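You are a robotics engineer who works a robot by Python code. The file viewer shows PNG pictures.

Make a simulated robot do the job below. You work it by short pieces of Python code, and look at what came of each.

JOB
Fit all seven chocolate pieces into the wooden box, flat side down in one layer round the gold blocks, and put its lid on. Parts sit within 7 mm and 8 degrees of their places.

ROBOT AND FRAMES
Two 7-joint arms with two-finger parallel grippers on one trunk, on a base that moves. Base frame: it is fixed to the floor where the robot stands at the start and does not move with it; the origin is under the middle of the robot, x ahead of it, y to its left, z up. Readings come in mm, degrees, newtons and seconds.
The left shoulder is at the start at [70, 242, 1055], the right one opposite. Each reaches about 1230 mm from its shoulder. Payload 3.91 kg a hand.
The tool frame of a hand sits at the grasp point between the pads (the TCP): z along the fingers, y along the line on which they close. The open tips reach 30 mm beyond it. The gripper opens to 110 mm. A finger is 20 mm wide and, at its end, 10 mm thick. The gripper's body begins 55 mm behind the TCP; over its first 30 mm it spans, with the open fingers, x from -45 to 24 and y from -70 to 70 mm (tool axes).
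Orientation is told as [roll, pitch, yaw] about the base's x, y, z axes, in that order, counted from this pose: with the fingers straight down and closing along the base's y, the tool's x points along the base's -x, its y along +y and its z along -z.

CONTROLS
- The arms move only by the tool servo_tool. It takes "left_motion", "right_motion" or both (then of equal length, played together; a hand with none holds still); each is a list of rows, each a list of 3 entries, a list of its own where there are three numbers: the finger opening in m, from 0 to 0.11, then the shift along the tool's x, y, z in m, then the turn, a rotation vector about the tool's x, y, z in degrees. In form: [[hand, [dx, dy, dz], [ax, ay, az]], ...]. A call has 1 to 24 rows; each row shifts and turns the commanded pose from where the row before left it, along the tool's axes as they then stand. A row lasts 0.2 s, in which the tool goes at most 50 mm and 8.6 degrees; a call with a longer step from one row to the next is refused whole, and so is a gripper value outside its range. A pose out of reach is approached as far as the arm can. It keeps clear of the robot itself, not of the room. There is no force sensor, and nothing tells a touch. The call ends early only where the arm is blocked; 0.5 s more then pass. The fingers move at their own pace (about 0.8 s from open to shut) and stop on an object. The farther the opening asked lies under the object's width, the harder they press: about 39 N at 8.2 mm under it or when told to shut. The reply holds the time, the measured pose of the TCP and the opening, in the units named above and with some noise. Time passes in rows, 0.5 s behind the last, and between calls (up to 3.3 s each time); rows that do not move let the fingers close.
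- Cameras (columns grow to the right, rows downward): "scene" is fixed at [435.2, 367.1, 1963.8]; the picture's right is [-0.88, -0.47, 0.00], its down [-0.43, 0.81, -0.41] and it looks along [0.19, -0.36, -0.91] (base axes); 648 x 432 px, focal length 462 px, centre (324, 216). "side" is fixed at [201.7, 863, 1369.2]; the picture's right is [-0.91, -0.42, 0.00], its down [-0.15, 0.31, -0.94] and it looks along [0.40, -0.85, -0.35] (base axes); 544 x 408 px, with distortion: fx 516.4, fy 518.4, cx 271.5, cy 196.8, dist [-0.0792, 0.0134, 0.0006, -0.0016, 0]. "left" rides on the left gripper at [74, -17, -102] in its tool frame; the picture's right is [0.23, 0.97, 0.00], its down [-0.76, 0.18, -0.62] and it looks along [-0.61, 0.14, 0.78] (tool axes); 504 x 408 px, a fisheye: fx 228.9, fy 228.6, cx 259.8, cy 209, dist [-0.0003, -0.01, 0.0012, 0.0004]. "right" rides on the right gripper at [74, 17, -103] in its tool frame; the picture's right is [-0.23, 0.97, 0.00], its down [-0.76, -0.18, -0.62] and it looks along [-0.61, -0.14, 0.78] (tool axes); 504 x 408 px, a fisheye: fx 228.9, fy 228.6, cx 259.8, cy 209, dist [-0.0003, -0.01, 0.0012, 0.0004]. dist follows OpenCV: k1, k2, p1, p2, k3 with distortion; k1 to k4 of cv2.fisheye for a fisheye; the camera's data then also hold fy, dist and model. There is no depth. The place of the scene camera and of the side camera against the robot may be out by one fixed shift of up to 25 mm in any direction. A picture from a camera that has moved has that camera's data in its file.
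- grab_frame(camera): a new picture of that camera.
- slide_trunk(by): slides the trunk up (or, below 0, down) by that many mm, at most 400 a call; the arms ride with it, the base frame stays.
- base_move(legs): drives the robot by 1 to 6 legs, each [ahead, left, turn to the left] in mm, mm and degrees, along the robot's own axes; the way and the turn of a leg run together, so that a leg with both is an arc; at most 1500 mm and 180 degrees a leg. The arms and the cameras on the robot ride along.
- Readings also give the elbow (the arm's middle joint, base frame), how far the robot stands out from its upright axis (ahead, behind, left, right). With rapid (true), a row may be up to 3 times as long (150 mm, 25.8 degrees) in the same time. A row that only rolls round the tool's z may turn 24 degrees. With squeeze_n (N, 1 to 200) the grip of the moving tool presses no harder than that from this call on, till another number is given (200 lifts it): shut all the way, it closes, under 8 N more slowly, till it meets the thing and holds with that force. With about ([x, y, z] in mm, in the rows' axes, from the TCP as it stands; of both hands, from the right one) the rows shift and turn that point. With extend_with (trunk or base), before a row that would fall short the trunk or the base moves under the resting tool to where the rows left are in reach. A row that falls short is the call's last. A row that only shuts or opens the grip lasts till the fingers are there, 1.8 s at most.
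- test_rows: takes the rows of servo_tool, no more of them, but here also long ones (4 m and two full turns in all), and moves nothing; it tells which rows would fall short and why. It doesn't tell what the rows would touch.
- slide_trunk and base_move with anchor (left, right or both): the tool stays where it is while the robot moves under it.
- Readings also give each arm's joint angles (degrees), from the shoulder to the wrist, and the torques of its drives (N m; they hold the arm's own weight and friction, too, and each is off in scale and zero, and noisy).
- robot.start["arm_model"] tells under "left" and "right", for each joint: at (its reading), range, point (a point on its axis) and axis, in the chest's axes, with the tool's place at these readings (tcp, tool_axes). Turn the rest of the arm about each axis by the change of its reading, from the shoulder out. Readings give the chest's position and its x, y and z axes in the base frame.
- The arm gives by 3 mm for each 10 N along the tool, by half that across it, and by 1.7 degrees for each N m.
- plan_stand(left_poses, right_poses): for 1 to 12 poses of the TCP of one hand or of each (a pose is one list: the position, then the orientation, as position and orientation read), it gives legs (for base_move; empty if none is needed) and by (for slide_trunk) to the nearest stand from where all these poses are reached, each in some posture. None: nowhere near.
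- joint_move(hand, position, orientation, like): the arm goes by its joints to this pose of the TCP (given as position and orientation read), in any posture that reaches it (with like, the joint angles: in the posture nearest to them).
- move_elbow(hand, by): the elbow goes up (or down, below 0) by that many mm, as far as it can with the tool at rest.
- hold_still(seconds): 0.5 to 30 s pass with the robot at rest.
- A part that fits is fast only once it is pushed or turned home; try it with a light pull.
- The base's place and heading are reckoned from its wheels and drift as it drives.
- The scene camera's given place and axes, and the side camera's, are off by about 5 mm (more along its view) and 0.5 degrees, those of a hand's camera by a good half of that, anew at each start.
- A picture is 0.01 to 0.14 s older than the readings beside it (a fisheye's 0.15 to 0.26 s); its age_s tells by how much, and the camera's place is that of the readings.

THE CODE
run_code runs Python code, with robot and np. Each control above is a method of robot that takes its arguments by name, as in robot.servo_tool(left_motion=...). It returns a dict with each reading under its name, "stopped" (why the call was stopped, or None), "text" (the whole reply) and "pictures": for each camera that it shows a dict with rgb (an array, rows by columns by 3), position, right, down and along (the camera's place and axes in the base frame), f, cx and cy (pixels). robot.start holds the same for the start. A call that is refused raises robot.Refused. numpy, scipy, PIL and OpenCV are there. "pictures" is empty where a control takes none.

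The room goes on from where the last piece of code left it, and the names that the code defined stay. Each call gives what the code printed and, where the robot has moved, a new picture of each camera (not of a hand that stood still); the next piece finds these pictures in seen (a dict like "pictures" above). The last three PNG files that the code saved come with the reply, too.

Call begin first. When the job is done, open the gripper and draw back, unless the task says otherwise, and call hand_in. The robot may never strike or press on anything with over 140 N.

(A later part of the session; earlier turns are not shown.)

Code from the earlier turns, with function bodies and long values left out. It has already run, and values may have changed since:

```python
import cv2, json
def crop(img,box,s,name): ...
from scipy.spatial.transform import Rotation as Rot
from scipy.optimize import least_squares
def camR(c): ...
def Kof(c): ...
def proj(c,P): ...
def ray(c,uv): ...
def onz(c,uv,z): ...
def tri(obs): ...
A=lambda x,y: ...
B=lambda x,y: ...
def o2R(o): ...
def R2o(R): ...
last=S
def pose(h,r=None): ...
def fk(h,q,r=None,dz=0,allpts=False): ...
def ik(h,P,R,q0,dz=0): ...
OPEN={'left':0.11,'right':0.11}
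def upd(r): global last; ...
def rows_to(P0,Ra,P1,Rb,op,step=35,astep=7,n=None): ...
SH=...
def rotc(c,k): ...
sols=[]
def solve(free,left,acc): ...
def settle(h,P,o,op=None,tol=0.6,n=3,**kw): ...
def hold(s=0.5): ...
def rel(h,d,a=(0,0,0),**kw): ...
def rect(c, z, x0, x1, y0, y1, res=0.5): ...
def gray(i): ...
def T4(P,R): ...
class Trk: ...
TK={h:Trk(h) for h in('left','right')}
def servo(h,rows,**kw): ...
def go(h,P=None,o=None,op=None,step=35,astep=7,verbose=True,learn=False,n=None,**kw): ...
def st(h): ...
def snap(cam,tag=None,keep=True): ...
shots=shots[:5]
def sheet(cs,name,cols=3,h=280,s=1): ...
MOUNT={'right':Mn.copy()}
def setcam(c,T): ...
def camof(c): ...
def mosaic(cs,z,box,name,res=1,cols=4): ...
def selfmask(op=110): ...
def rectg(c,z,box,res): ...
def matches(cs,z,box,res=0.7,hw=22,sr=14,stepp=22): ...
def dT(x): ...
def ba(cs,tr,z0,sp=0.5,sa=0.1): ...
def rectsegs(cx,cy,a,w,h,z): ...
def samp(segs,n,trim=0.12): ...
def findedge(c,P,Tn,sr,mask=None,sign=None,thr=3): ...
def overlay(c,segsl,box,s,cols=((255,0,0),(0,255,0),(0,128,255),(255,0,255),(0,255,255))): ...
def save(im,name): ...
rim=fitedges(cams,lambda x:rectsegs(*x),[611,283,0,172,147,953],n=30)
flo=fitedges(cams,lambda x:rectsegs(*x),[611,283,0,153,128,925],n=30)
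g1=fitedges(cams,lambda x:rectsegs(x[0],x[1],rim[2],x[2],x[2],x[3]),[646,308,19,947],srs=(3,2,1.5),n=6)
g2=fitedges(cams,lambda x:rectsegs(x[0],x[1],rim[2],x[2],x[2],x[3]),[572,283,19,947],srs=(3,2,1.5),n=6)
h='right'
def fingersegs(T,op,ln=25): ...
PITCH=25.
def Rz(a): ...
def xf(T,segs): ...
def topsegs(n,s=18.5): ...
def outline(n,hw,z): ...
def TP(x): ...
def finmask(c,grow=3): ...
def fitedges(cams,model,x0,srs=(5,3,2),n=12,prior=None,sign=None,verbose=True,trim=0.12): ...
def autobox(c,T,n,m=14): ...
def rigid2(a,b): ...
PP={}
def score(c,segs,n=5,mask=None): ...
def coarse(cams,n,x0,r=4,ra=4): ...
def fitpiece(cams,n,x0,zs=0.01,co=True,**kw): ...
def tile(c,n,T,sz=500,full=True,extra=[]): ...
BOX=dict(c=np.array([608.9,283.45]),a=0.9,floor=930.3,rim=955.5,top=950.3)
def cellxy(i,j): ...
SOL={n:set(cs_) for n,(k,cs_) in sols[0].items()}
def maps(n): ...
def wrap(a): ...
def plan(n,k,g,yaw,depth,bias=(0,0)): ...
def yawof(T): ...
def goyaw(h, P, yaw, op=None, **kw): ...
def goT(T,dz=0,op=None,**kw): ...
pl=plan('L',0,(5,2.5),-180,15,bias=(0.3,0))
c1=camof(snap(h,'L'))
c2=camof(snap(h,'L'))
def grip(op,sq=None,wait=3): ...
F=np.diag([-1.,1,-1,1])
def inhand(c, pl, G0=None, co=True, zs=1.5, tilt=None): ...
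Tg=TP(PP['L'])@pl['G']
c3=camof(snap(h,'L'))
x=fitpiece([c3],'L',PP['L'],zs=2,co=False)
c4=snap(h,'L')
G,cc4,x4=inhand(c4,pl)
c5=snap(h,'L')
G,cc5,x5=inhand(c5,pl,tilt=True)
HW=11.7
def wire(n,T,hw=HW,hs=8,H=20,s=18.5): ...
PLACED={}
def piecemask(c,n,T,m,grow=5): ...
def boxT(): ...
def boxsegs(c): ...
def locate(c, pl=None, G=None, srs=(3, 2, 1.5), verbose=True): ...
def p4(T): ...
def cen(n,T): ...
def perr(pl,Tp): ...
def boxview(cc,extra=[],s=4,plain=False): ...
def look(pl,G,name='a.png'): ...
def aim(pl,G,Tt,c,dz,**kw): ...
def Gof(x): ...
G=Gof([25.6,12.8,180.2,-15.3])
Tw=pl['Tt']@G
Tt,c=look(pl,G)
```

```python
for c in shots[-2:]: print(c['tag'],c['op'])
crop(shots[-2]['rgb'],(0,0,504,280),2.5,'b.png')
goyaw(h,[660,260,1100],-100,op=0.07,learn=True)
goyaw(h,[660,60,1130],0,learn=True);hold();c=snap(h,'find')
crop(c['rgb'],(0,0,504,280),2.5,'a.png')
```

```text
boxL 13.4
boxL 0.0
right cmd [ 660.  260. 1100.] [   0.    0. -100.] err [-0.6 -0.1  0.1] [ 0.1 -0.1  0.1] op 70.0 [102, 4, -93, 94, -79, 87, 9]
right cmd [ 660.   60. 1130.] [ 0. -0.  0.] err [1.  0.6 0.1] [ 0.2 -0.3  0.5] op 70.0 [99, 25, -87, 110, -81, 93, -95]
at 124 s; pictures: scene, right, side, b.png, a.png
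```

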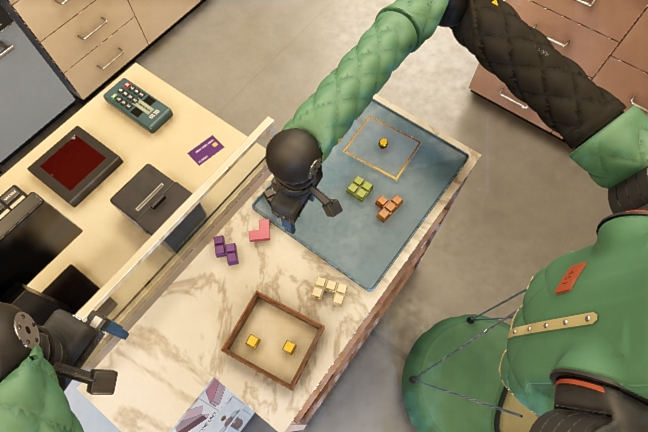

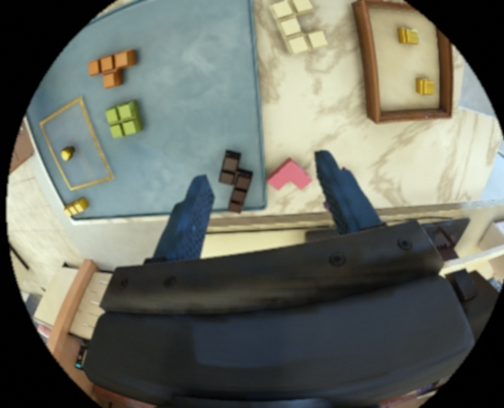

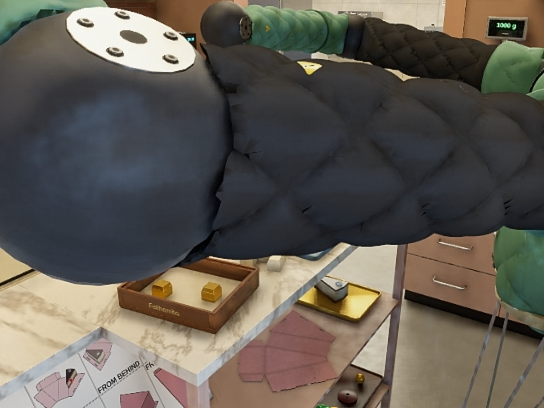

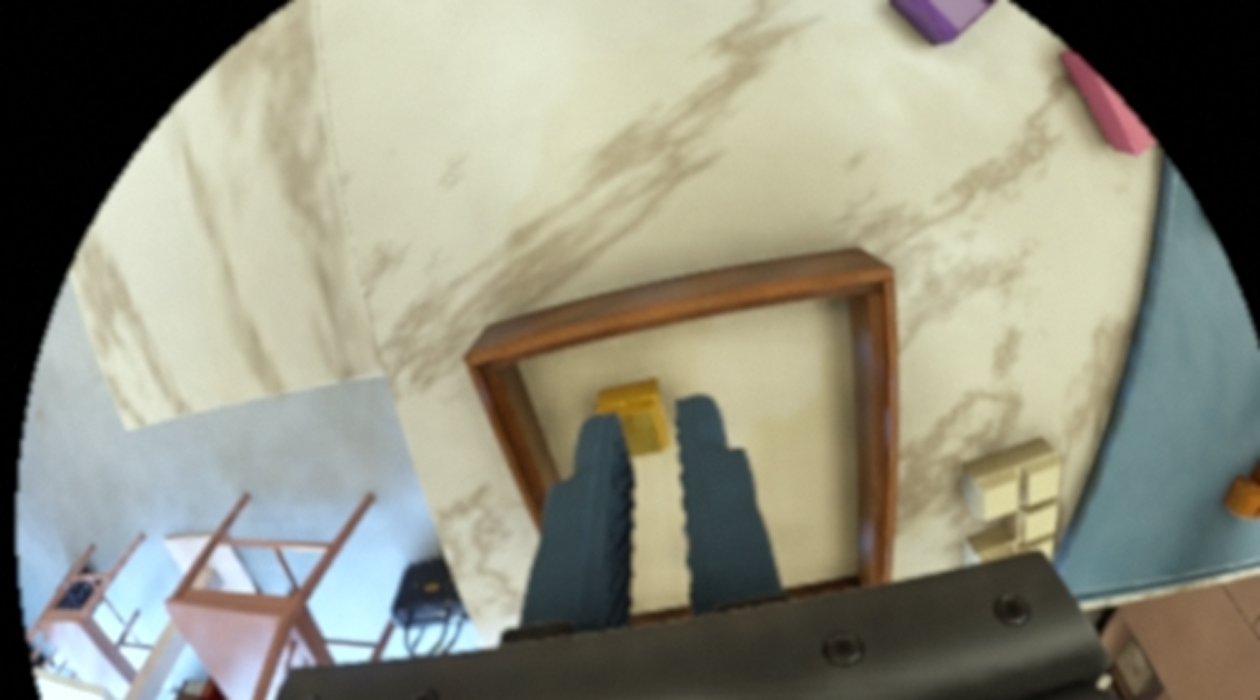

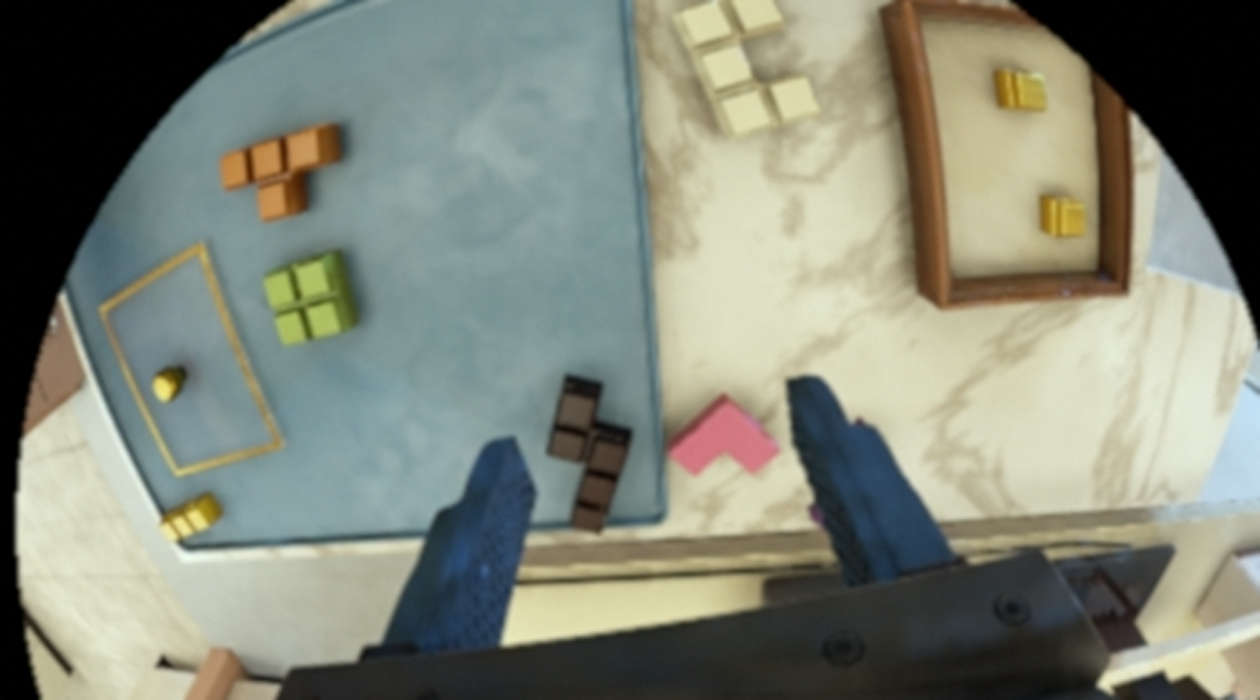

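```python
cf=camof(c)
pts=onz(cf,[((x+.5)/2.5-.5,(y+.5)/2.5-.5) for x,y in[(725,397),(779,450),(755,474),(726,450),(694,475),(670,452)]],942);print(pts)
vs=[]
for P,y in[([745,80,1040],-10),([750,70,1010],-40)]:
    goyaw(h,P,y,learn=True);hold();vs.append(camof(snap(h,'Lup')))
print('N',PP['N']);xn=fitpiece(vs,'N',PP['N'],zs=1);print('S',PP['S']);xs_=fitpiece(vs,'S',PP['S'],zs=1)
def flipT(x): return TP(x)@T4([0,0,-20],np.diag([1.,-1,-1]))
poly=np.array([(36.7,-11.7),(-11.7,-11.7),(-11.7,11.7),(13.3,11.7),(13.3,36.7),(36.7,36.7)])
for pp in(poly*[1,-1],(poly*[1,-1])[[0,5,4,3,2,1]]):
    t,th,e=rigid2(pp,pts[:,:2]);print(t,th,e)
    if e<5: xL=np.r_[t,th,942]
xL=fitedges(vs,lambda x:xf(flipT(x),outline('L',x[4],-20)),np.r_[xL,11.7],srs=(4,2,1.5),n=8,sign=None)
save(np.hstack([tile(v,'L',flipT(xL),700) for v in vs]),'a.png')
```

```text
[[732.39  86.36 942.  ]
 [774.04 113.1  942.  ]
 [788.24  96.49 942.  ]
 [767.29  81.42 942.  ]
 [780.74  59.44 942.  ]
 [761.37  48.5  942.  ]]
right cmd [ 745.   80. 1040.] [ -0.  -0. -10.] err [-0.7 -0.3 -1. ] [-0.  -0.1  0.3] op 70.0 [94, 21, -92, 99, -87, 89, -93]
right cmd [ 750.   70. 1010.] [  0.  -0. -40.] err [ 1.3  0.2 -0.5] [-0.1 -0.2  0.3] op 70.0 [93, 22, -93, 98, -89, 87, -64]
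N [797.86 -11.35 149.98 947.25]
[799.11 -12.81 150.16 944.88] n 112 med 0.2
S [839.04 148.35 129.71 944.04]
[841.11 148.62 129.45 942.21] n 124 med 0.2
[771.36  98.11] -59.344329278813454 67.75136454518383
[764.52  63.43] 124.58649465934676 1.6703680737414288
[766.41  64.84 124.2  944.54  11.67] n 118 med 0.25
at 128 s; pictures: scene, right, side, a.png
```

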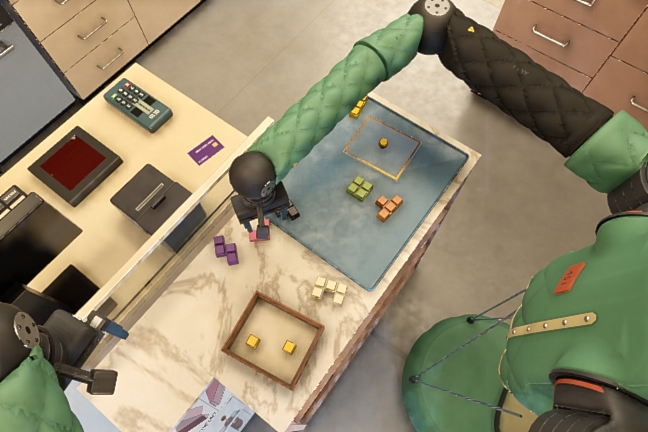

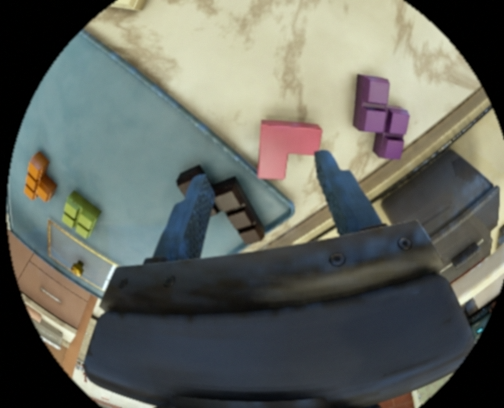

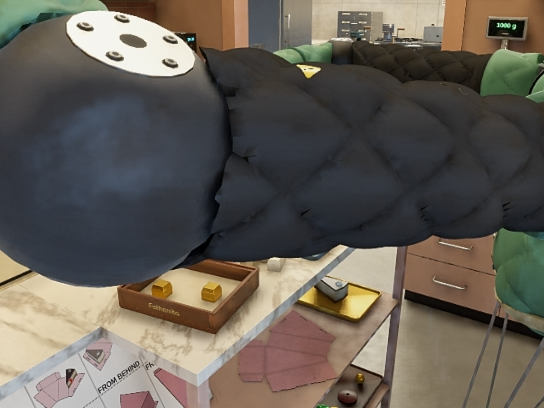

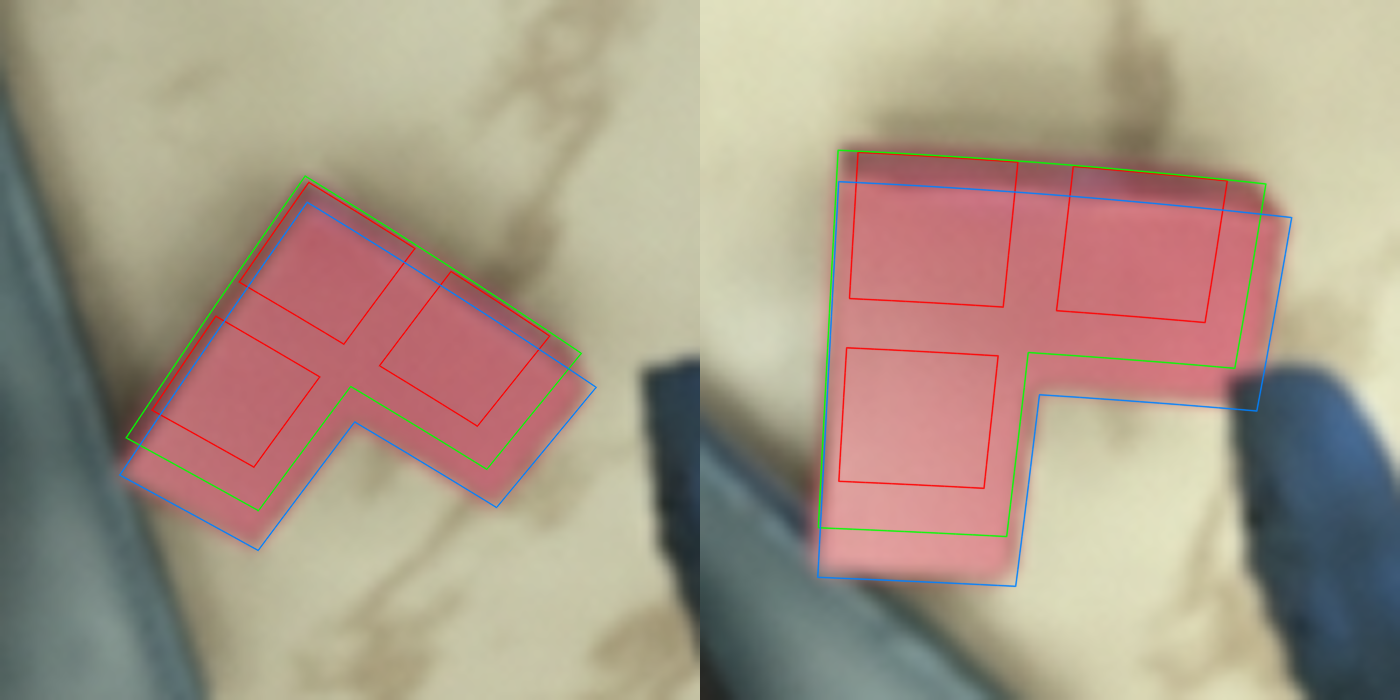

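```python
xL[3]=943
Bxy=(flipT(xL)@[25,25,0,1])[:2];dirB=xL[2]-90;uB=Rz(dirB)[:,0];print(Bxy,dirB)
Pg=np.r_[Bxy+2*uB[:2],943-15+30]
goyaw(h,Pg+[0,0,50],dirB,op=0.045,learn=True,squeeze_n=200)
goyaw(h,Pg+[0,0,22],dirB,step=12);hold();v=camof(snap(h,'Lup'))
xL2=fitedges([v],lambda x:xf(flipT(x),outline('L',11.7,-20)),xL[:4],srs=(3,2,1.5),n=8,prior=[5,5,5,1])
save(tile(v,'L',flipT(xL2),700,extra=[fingersegs(T4(Pg,o2R([0,0,dirB])),45,1)]),'a.png')
```

```text
[773.04  99.57] 34.199436169797636
right cmd [ 774.7  100.7 1007.9] [ 0.   0.  34.2] err [ 2.2  1.5 -1.7] [-0.1  0.  -0.1] op 45.3 [92, 18, -92, 93, -89, 88, -140]
right cmd [774.7 100.7 980. ] [-0.   0.  34.2] err [-0.2  0.3  0.3] [-0.2  0.1 -0.1] op 45.3 [90, 18, -93, 93, -90, 87, -139]
[766.16  64.12 124.29 943.63] n 66 med 0.13
at 132 s; pictures: scene, right, side, a.png
```

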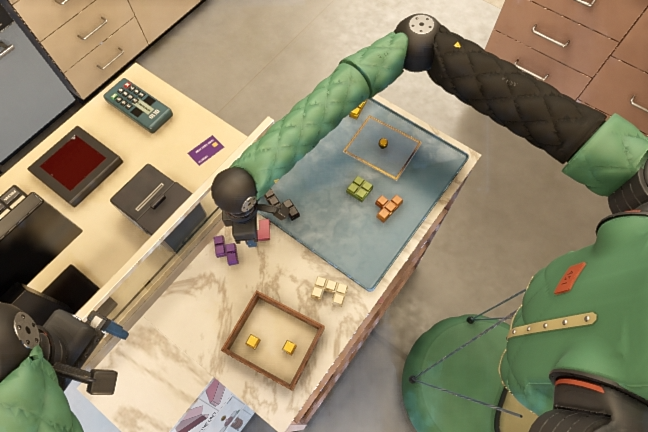

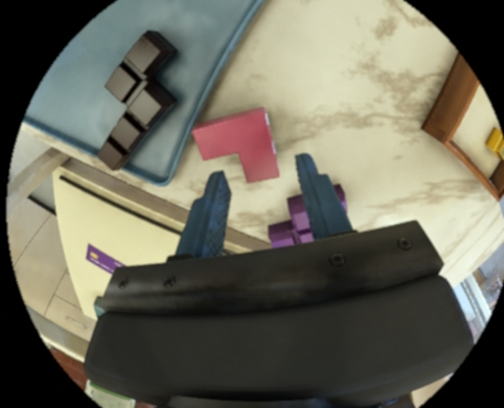

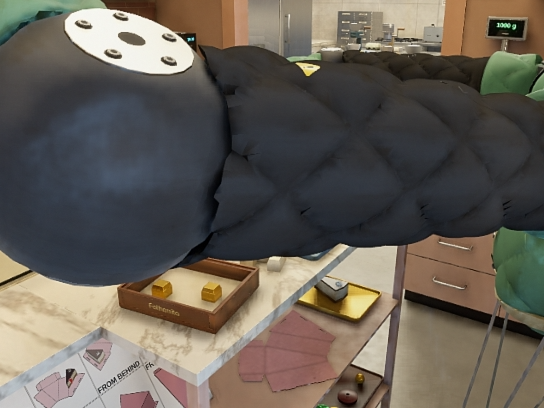

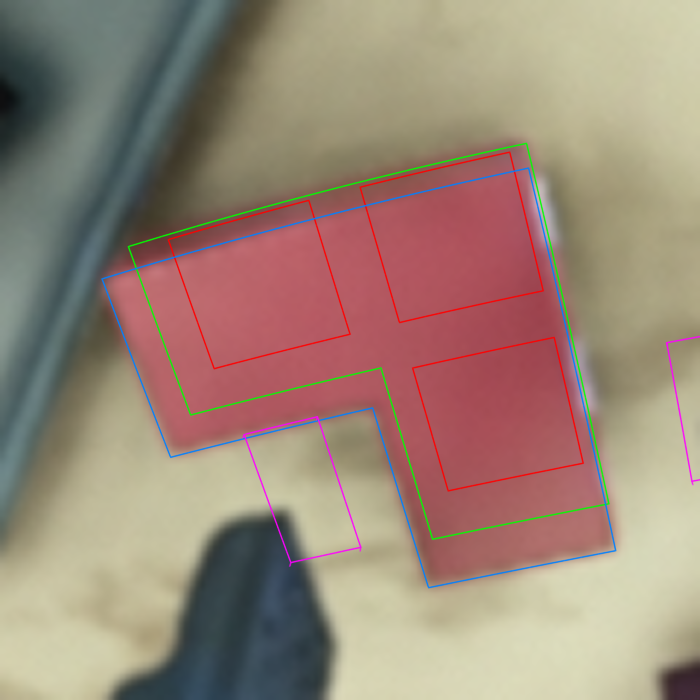

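```python
Pg=Pg+[-0.2,-0.6,0]
goyaw(h,Pg,dirB,step=10)
grip(0.0,200,4);st(h);a=[snap(h,'creep')]
goyaw(h,Pg+[0,0,5],dirB,step=5);a.append(snap(h,'creep'))
for i in range(2):
    hold(5);print(last['right_opening']);a.append(snap(h,'creep'))
def hfit(c,x0):
    cc=setcam(c,F@MOUNT[h])
    return cc,fitedges([cc],lambda x:xf(flipT(x),outline('L',11.7,-20)),x0,srs=(3,2,1.5),n=8,prior=[5,5,5,1])
x0=np.array([-27,-25,90,-15.])
ims=[]
for c in a:
    cc,xx=hfit(c,x0);ims.append(overlay(cc,[xf(flipT(x0),outline('L',11.7,-20))],(190,90,330,220),5))
save(np.vstack([np.hstack(ims[:2]),np.hstack(ims[2:])]),'a.png')
```

```text
right cmd [774.5 100.1 958. ] [-0.   0.  34.2] err [ 1.1 -0.1  0.5] [-0.2  0.1 -0.1] op 45.3 [90, 18, -95, 92, -91, 85, -139]
right cmd [774.5 100.1 958. ] [-0.   0.  34.2] err [ 1.3 -0.3  0.8] [-0.2 -0.   0.2] op 22.7 [90, 18, -95, 92, -91, 85, -140]
right cmd [774.5 100.1 963. ] [-0.   0.  34.2] err [ 2.   0.8 -1. ] [-0.2 -0.   0.2] op 22.7 [90, 18, -95, 92, -91, 85, -140]
22.7
22.7
[-27.38 -24.    90.17 -15.43] n 47 med 0.22
[-27.11 -24.54  89.97 -16.26] n 45 med 0.12
[-27.37 -24.    90.22 -15.44] n 47 med 0.29
[-27.29 -24.01  90.19 -15.62] n 47 med 0.22
at 146 s; pictures: scene, right, side, a.png
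```

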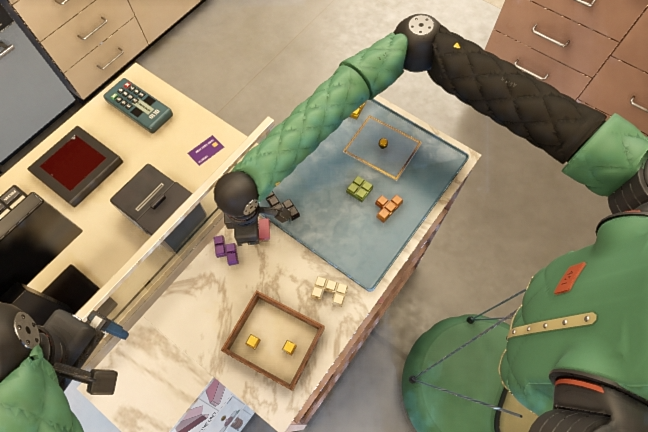

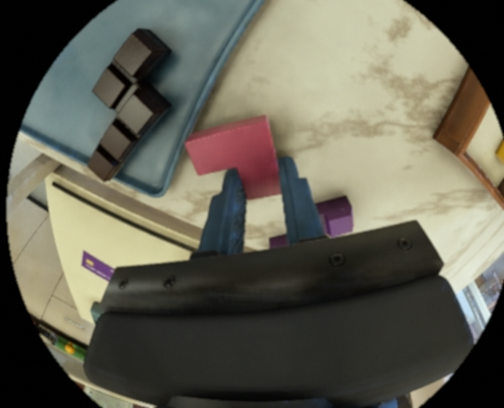

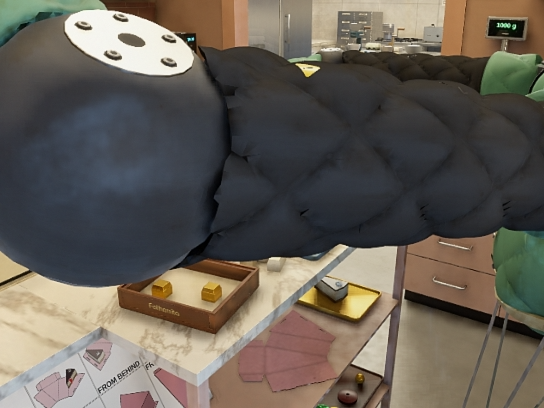

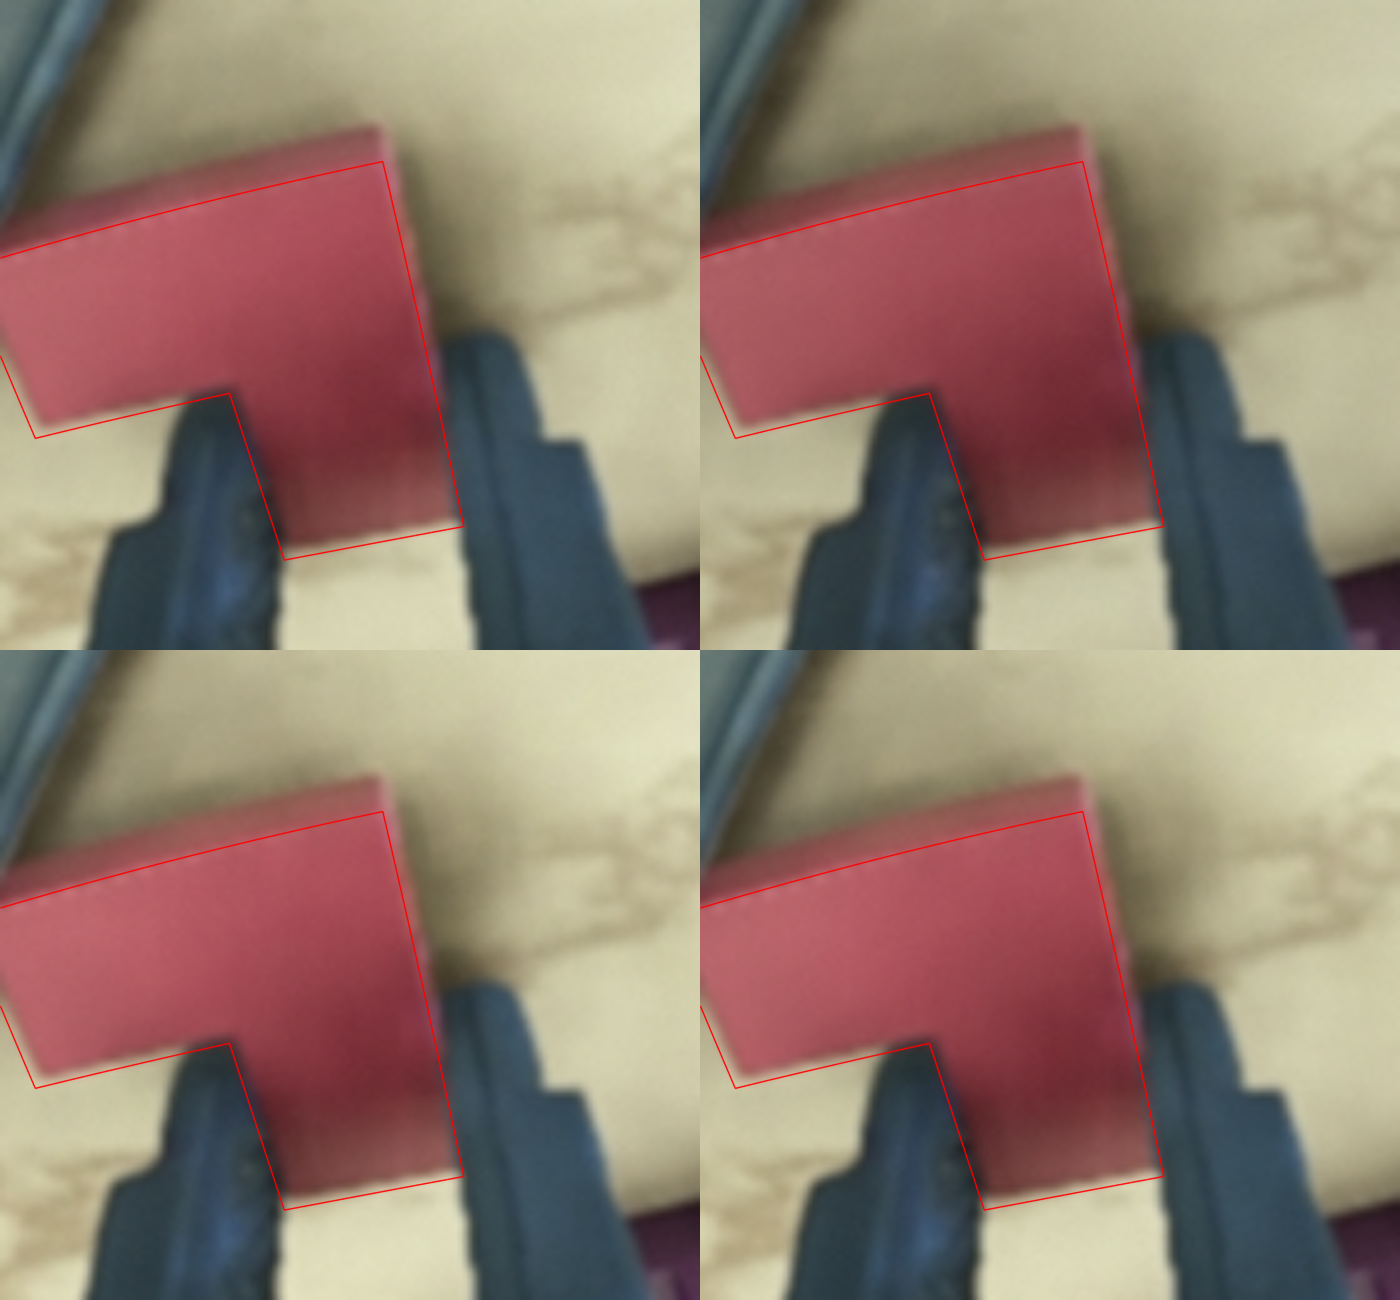

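```python
goyaw(h,Pg+[0,0,32],dirB,step=10)
for P,y in[([680,75,991],17),([585,-5,991],0)]:
    goyaw(h,P,y,step=15,astep=4,learn=True)
hold();c=snap(h,'carry');cc,xx=hfit(c,x0)
goyaw(h,[585,-5,961.5],0,step=8)
grip(0.036);st(h)
goyaw(h,[585,-5,990],0,step=10);hold();v1=camof(snap(h,'Lup'))
xL=np.array([585-27.2,-5-24.3,90,946.3])
xL=fitedges([v1],lambda x:xf(flipT(x),outline('L',11.7,-20)),xL,srs=(3,2,1.5),n=8,prior=[5,5,5,1])
save(tile(v1,'L',flipT(xL),700),'a.png')
def test(h,poses):
    P0,Ra=TK[h].pose();rows=[]
    for P,o in poses:
        rows+=rows_to(P0,Ra,np.array(P,float),o2R(o),OPEN[h],n=2);P0,Ra=np.array(P,float),o2R(o)
    print(robot.test_rows(**{h+'_motion':rows})['text'])
test(h,[([600,-5,960],[0,45,0]),([540,-5,980],[0,-45,0]),([590,-5,975],[0,55,0]),([540,-5,960],[0,-35,0])])
q=np.array(last['right_joint angles'])
for P,o in [([600,-5,960],[0,45,0]),([540,-5,980],[0,-45,0]),([590,-5,975],[0,55,0]),([540,-5,960],[0,-35,0])]:
    q_,e=ik(h,np.array(P),o2R(o),q);print(q_.round(0),round(e,1),fk(h,q_,allpts=True)[2][3:6].round(0).tolist())
```

```text
right cmd [774.5 100.1 990. ] [-0.   0.  34.2] err [ 0.3  1.6 -0.5] [-0.2 -0.   0.2] op 22.7 [92, 18, -94, 93, -89, 86, -140]
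right cmd [680.  75. 991.] [-0.  0. 17.] err [-1.1 -1.2  0.6] [-0.1 -0.   0.2] op 22.7 [92, 23, -94, 108, -90, 86, -113]
right cmd [585.  -5. 991.] [-0.  0.  0.] err [ 0.3  0.9 -0.9] [-0.1  0.1  0.1] op 22.7 [91, 33, -94, 124, -91, 87, -90]
[-27.34 -23.65  90.51 -15.3 ] n 44 med 0.12
right cmd [585.   -5.  961.5] [0. 0. 0.] err [1.4 0.  0.2] [-0.1 -0.   0.2] op 22.7 [90, 33, -95, 123, -94, 86, -89]
right cmd [585.   -5.  961.5] [0. 0. 0.] err [0.1 0.  0.2] [-0.1  0.1  0.2] op 35.5 [89, 33, -95, 123, -94, 86, -90]
right cmd [585.  -5. 990.] [ 0.  0. -0.] err [-0.9 -0.2 -0.1] [-0.1  0.1  0.2] op 35.5 [91, 33, -94, 124, -91, 87, -89]
[557.99 -29.08  90.05 947.52] n 67 med 0.2
every row is in reach
[  79.   29.  -89.  102.  -56.  100. -104.] 0.0 [[554.0, -471.0, 1118.0], [636.0, -330.0, 1106.0], [734.0, -5.0, 1094.0]]
[  90.   29. -104.  141. -142.   99.  -68.] 0.0 [[561.0, -473.0, 1198.0], [535.0, -315.0, 1166.0], [406.0, -5.0, 1114.0]]
[  78.   29.  -88.  100.  -48.  104. -102.] 0.0 [[554.0, -467.0, 1106.0], [639.0, -327.0, 1094.0], [746.0, -5.0, 1084.0]]
[  89.   31. -102.  139. -133.   94.  -70.] 0.0 [[556.0, -484.0, 1188.0], [540.0, -324.0, 1160.0], [431.0, -5.0, 1116.0]]
at 156 s; pictures: scene, right, side, a.png
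```

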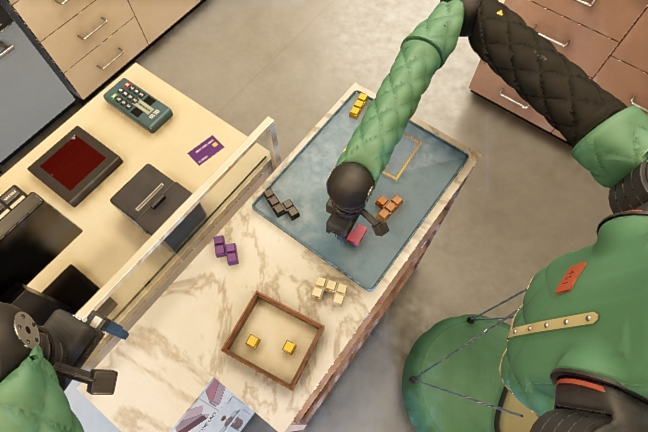

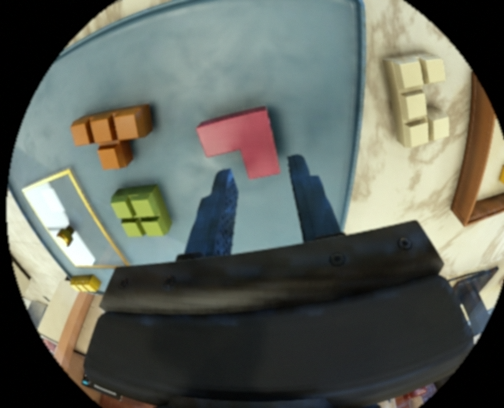

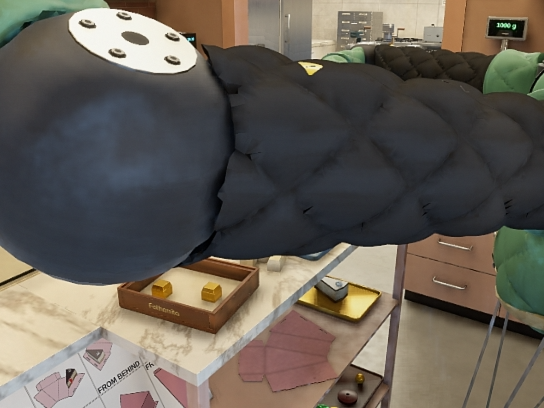

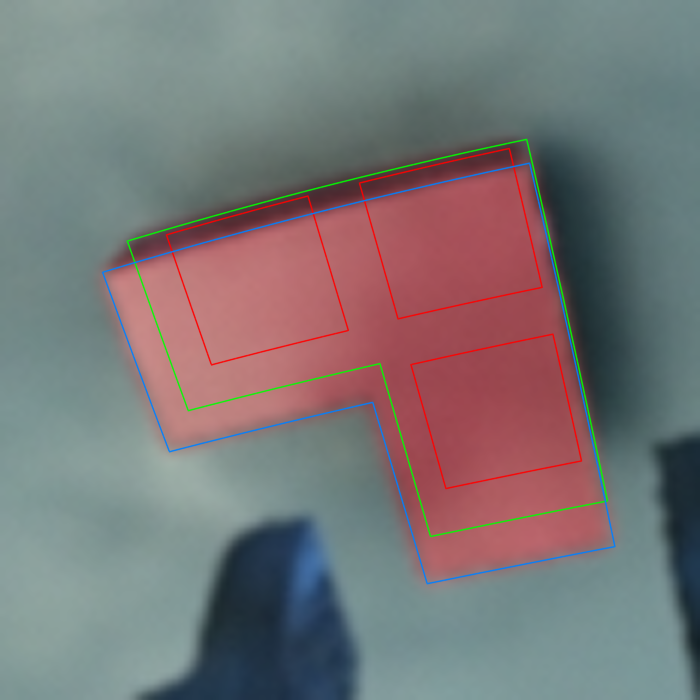

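```python
def tip(h): P,R=TK[h].pose();return P+30*R[:,2]
def gotip(h,Pt,o,op=None,step=15,astep=5,**kw):
    P0,Ra=TK[h].pose();t0=P0+30*Ra[:,2];Rb=o2R(o);Pt=np.array(Pt,float)
    if op is not None: OPEN[h]=op
    rv=Rot.from_matrix(Rb@Ra.T).as_rotvec();n=max(1,int(np.ceil(max(np.linalg.norm(Pt-t0)/step,np.degrees(np.linalg.norm(rv))/astep))))
    rows=[];Pc,Rc=P0,Ra
    for i in range(1,n+1):
        Ri=Rot.from_rotvec(rv*i/n).as_matrix()@Ra;Pi=t0+(Pt-t0)*i/n-30*Ri[:,2]
        rows+=rows_to(Pc,Rc,Pi,Ri,OPEN[h],n=1);Pc,Rc=Pi,Ri
    servo(h,rows+[[OPEN[h],[0,0,0],[0,0,0]]],**kw);st(h)
ZT=926.7
gotip(h,[581,-4.7,ZT+45],[0,45,0],op=0.04)
hold();v=camof(snap(h,'flip'));xL2=fitedges([v],lambda x:xf(flipT(x),outline('L',11.7,-20)),xL,srs=(3,2,1.5),n=8,prior=[5,5,5,1])
save(tile(v,'L',flipT(xL2),700),'a.png')
```

```text
right cmd [602.2  -4.7 992.9] [ 0. 45.  0.] err [ 1.4  0.6 -1.7] [-0.2  0.   0.1] op 39.7 [84, 30, -90, 104, -53, 100, -103]
[558.08 -28.78  90.2  947.4 ] n 60 med 0.13
at 159 s; pictures: scene, right, side, a.png
```

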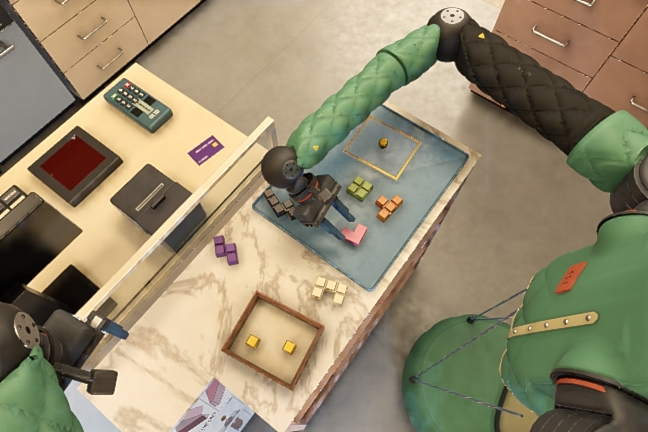

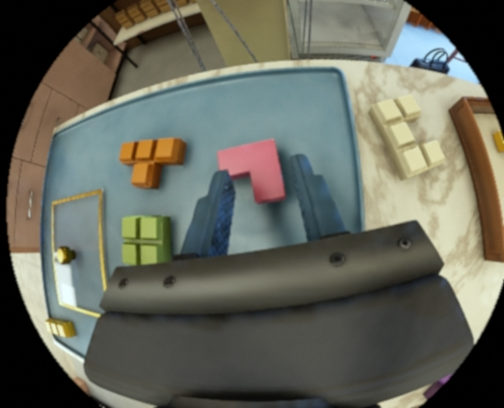

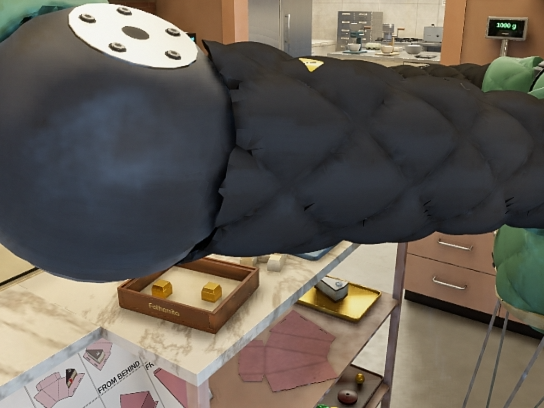

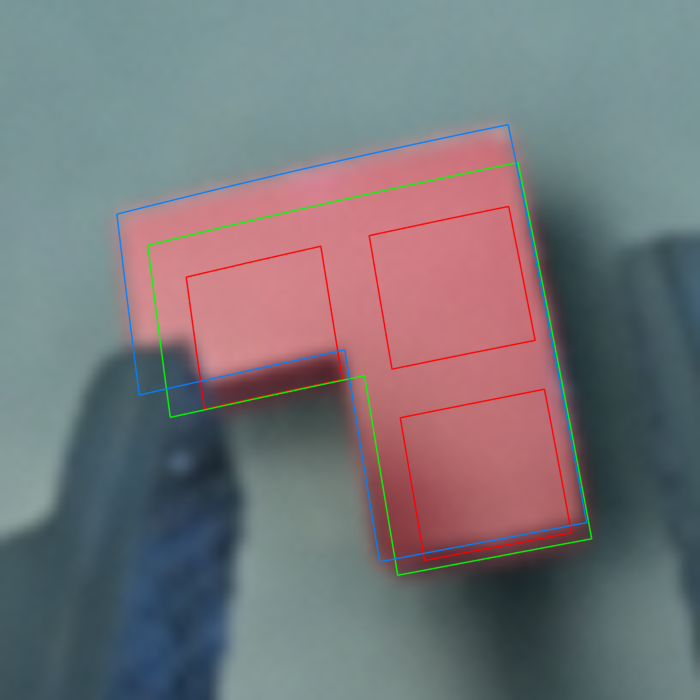

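```python
ZT=927.2
gotip(h,[581,-4.4,ZT+11],[0,45,0],step=8)
Tp=flipT(xL2);grip(0.0,None,4);st(h)
Gf=np.linalg.inv(Tp)@T4(*TK[h].pose())
gotip(h,[581,-4.4,ZT+45],[0,45,0],step=10)
gotip(h,[585,-4.4,ZT+45],[0,-45,0],astep=4)
gotip(h,[585,-4.4,ZT+38],[0,-45,0],step=5)
hold();v=camof(snap(h,'flip'));Tp=v['Tcmd']@np.linalg.inv(Gf)
print(np.array([a for a,b in xf(Tp,outline('L',11.7,-20))]).round(1))
save(tile(v,'L',Tp,700),'a.png')
```

```text
right cmd [602.2  -4.4 959.4] [ 0. 45.  0.] err [-1.2 -0.2 -0.5] [-0.3  0.   0.2] op 39.7 [82, 29, -92, 103, -55, 98, -104]
right cmd [602.2  -4.4 959.4] [ 0. 45.  0.] err [ 1.1 -1.7  0.1] [-0.2  0.3  0. ] op 22.8 [82, 29, -92, 103, -55, 98, -104]
right cmd [602.2  -4.4 993.4] [ 0. 45.  0.] err [ 0.7  0.4 -1.3] [-0.4  0.   0.1] op 22.8 [84, 30, -90, 104, -53, 100, -102]
right cmd [563.8  -4.4 993.4] [ -0. -45.   0.] err [-0.5  0.7 -1.6] [-0.2 -0.1  0.2] op 22.8 [95, 29, -106, 140, -140, 96, -67]
right cmd [563.8  -4.4 986.4] [ -0. -45.   0.] err [ 1.2 -0.7  0.2] [-0.2  0.1  0.1] op 22.8 [94, 29, -106, 140, -141, 96, -67]
[[575.8   7.9 930.4]
 [575.8 -16.3 930.5]
 [575.8   8.  954.6]
 [575.8   8.  978.8]
 [575.8 -15.4 978.9]
 [575.8 -15.4 953.9]
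 [575.8 -40.4 954. ]
 [575.8 -40.5 930.6]]
at 169 s; pictures: scene, right, side, a.png
```

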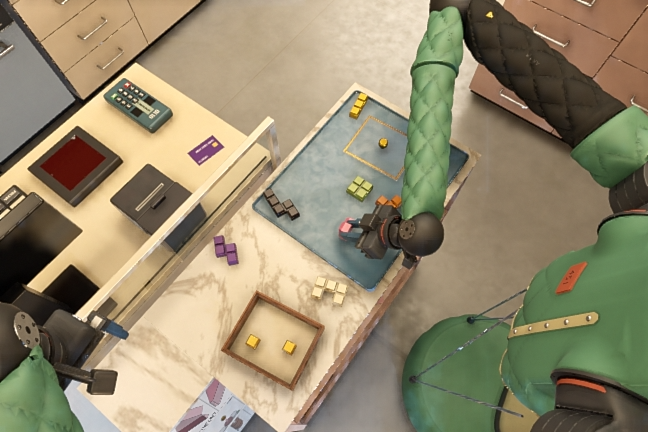

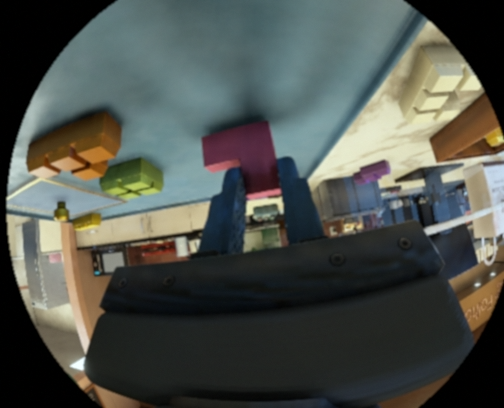

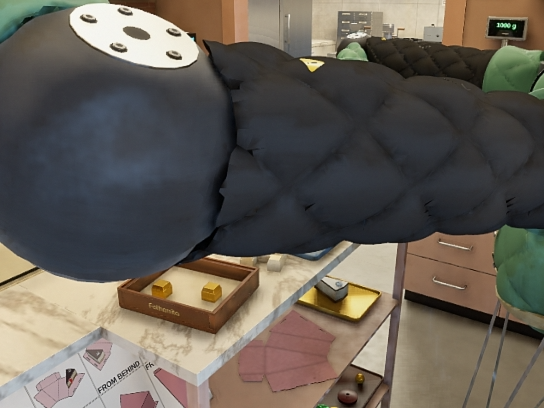

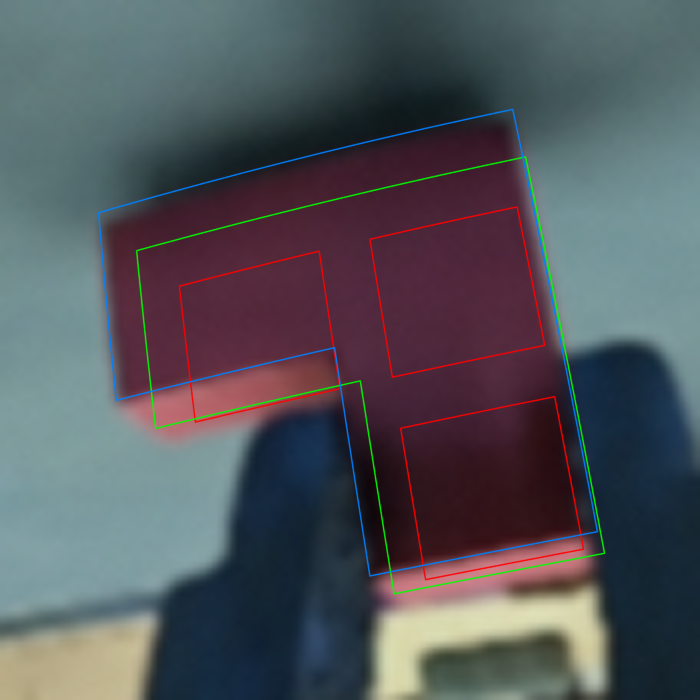

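```python
gotip(h,[585,-4.4,ZT+33.6],[0,-45,0],step=3)
hold();v0=camof(snap(h,'flip'));Tp=v0['Tcmd']@np.linalg.inv(Gf)
grip(0.036);hold();v1=camof(snap(h,'flip'))
gotip(h,[585,-4.4,ZT+62],[0,-45,0],step=8)
hold();v2=camof(snap(h,'flip'))
save(np.hstack([tile(v,'L',Tp,500) for v in(v0,v1,v2)]),'a.png')
```

```text
right cmd [563.8  -4.4 982. ] [ -0. -45.   0.] err [ 0.  -0.4  0.2] [-0.1 -0.   0.2] op 22.8 [94, 29, -107, 140, -141, 96, -67]
right cmd [ 563.8   -4.4 1010.4] [ -0. -45.   0.] err [ 0.  -0.1 -1.2] [-0.3  0.2  0. ] op 36.8 [96, 30, -104, 140, -138, 96, -68]
at 174 s; pictures: scene, right, side, a.png
```

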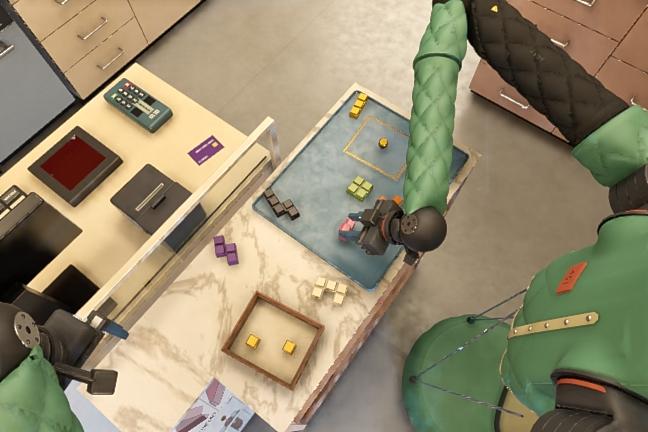

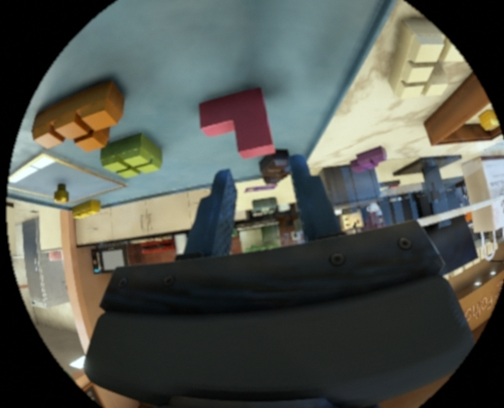

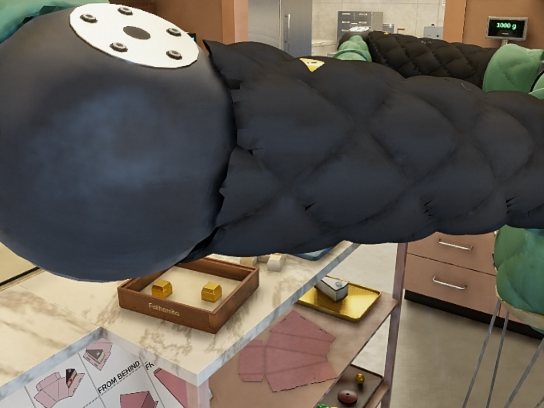

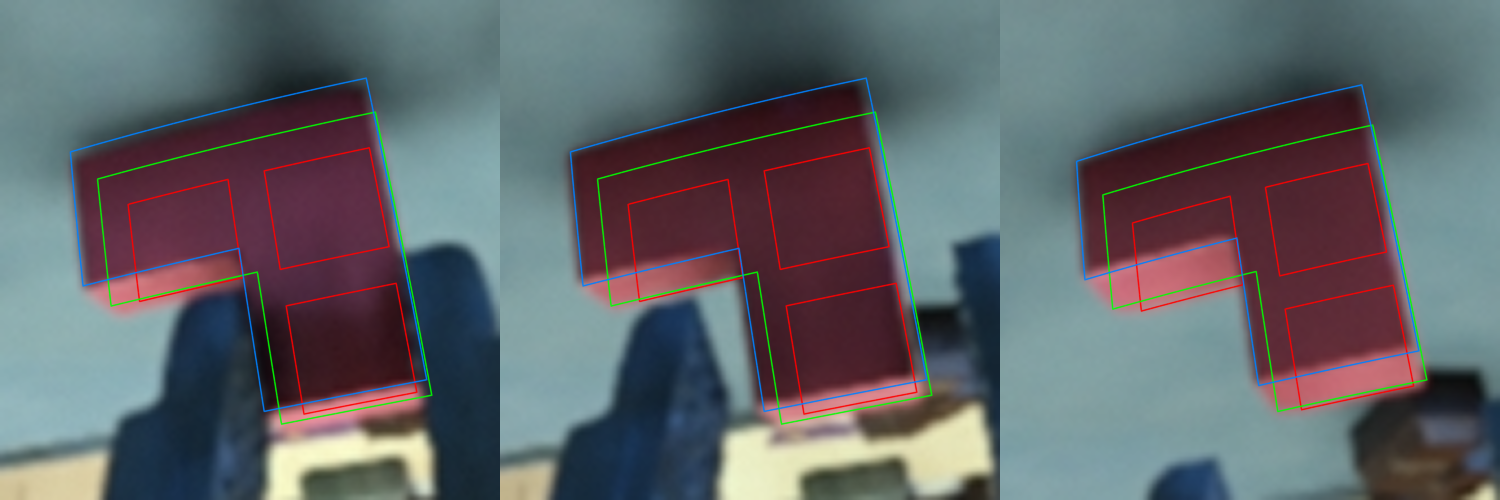

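```python
gotip(h,[585.3,-4.8,ZT+62],[0,52,0],op=0.04,astep=5)
gotip(h,[585.3,-4.8,ZT+36],[0,52,0],step=7)
hold();v0=camof(snap(h,'flip'))
grip(0.0,None,4);st(h);v1=camof(snap(h,'flip'))
Gf=np.linalg.inv(Tp)@T4(*TK[h].pose())
ims=[tile(v,'L',Tp,500) for v in(v0,v1)]
if last['right_opening']>20:
    gotip(h,[585.3,-4.8,ZT+46],[0,52,0],step=5)
    gotip(h,[585.3,-4.8,ZT+46],[0,-38,0],astep=4)
    gotip(h,[585.3,-4.8,ZT+14],[0,-38,0],step=8)
    hold();v=camof(snap(h,'flip'));Tp=v['Tcmd']@np.linalg.inv(Gf);print(Tp);ims.append(tile(v,'L',Tp,500))
save(np.hstack(ims),'a.png')
```

```text
right cmd [ 608.9   -4.8 1007.7] [ 0. 52.  0.] err [ 0.9  2.5 -1.6] [-0.1  0.  -0. ] op 39.5 [84, 29, -91, 101, -46, 102, -103]
right cmd [608.9  -4.8 981.7] [ 0. 52.  0.] err [-0.2  0.9  0.5] [-0.1  0.   0.1] op 39.5 [82, 29, -91, 100, -48, 102, -104]
right cmd [608.9  -4.8 981.7] [ 0. 52.  0.] err [-0.6  1.2 -0.6] [-0.1  0.  -0. ] op 22.7 [82, 29, -91, 100, -48, 102, -104]
right cmd [608.9  -4.8 991.7] [ 0. 52.  0.] err [ 0.7  1.6 -0.7] [-0.2 -0.1  0.1] op 22.7 [83, 29, -91, 100, -47, 102, -104]
right cmd [566.8  -4.8 996.8] [ -0. -38.  -0.] err [ 0.6 -0.  -1.6] [-0.   0.   0.4] op 22.7 [96, 30, -104, 138, -131, 92, -70]
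right cmd [566.8  -4.8 964.8] [ -0. -38.   0.] err [ 1.1  1.4 -1.8] [-0.1 -0.   0.4] op 22.7 [94, 30, -106, 138, -135, 91, -69]
[[  0.    -1.     0.   610.62]
 [  1.     0.    -0.   -28.78]
 [ -0.    -0.     1.   951.7 ]
 [  0.     0.     0.     1.  ]]
at 189 s; pictures: scene, right, side, a.png
```

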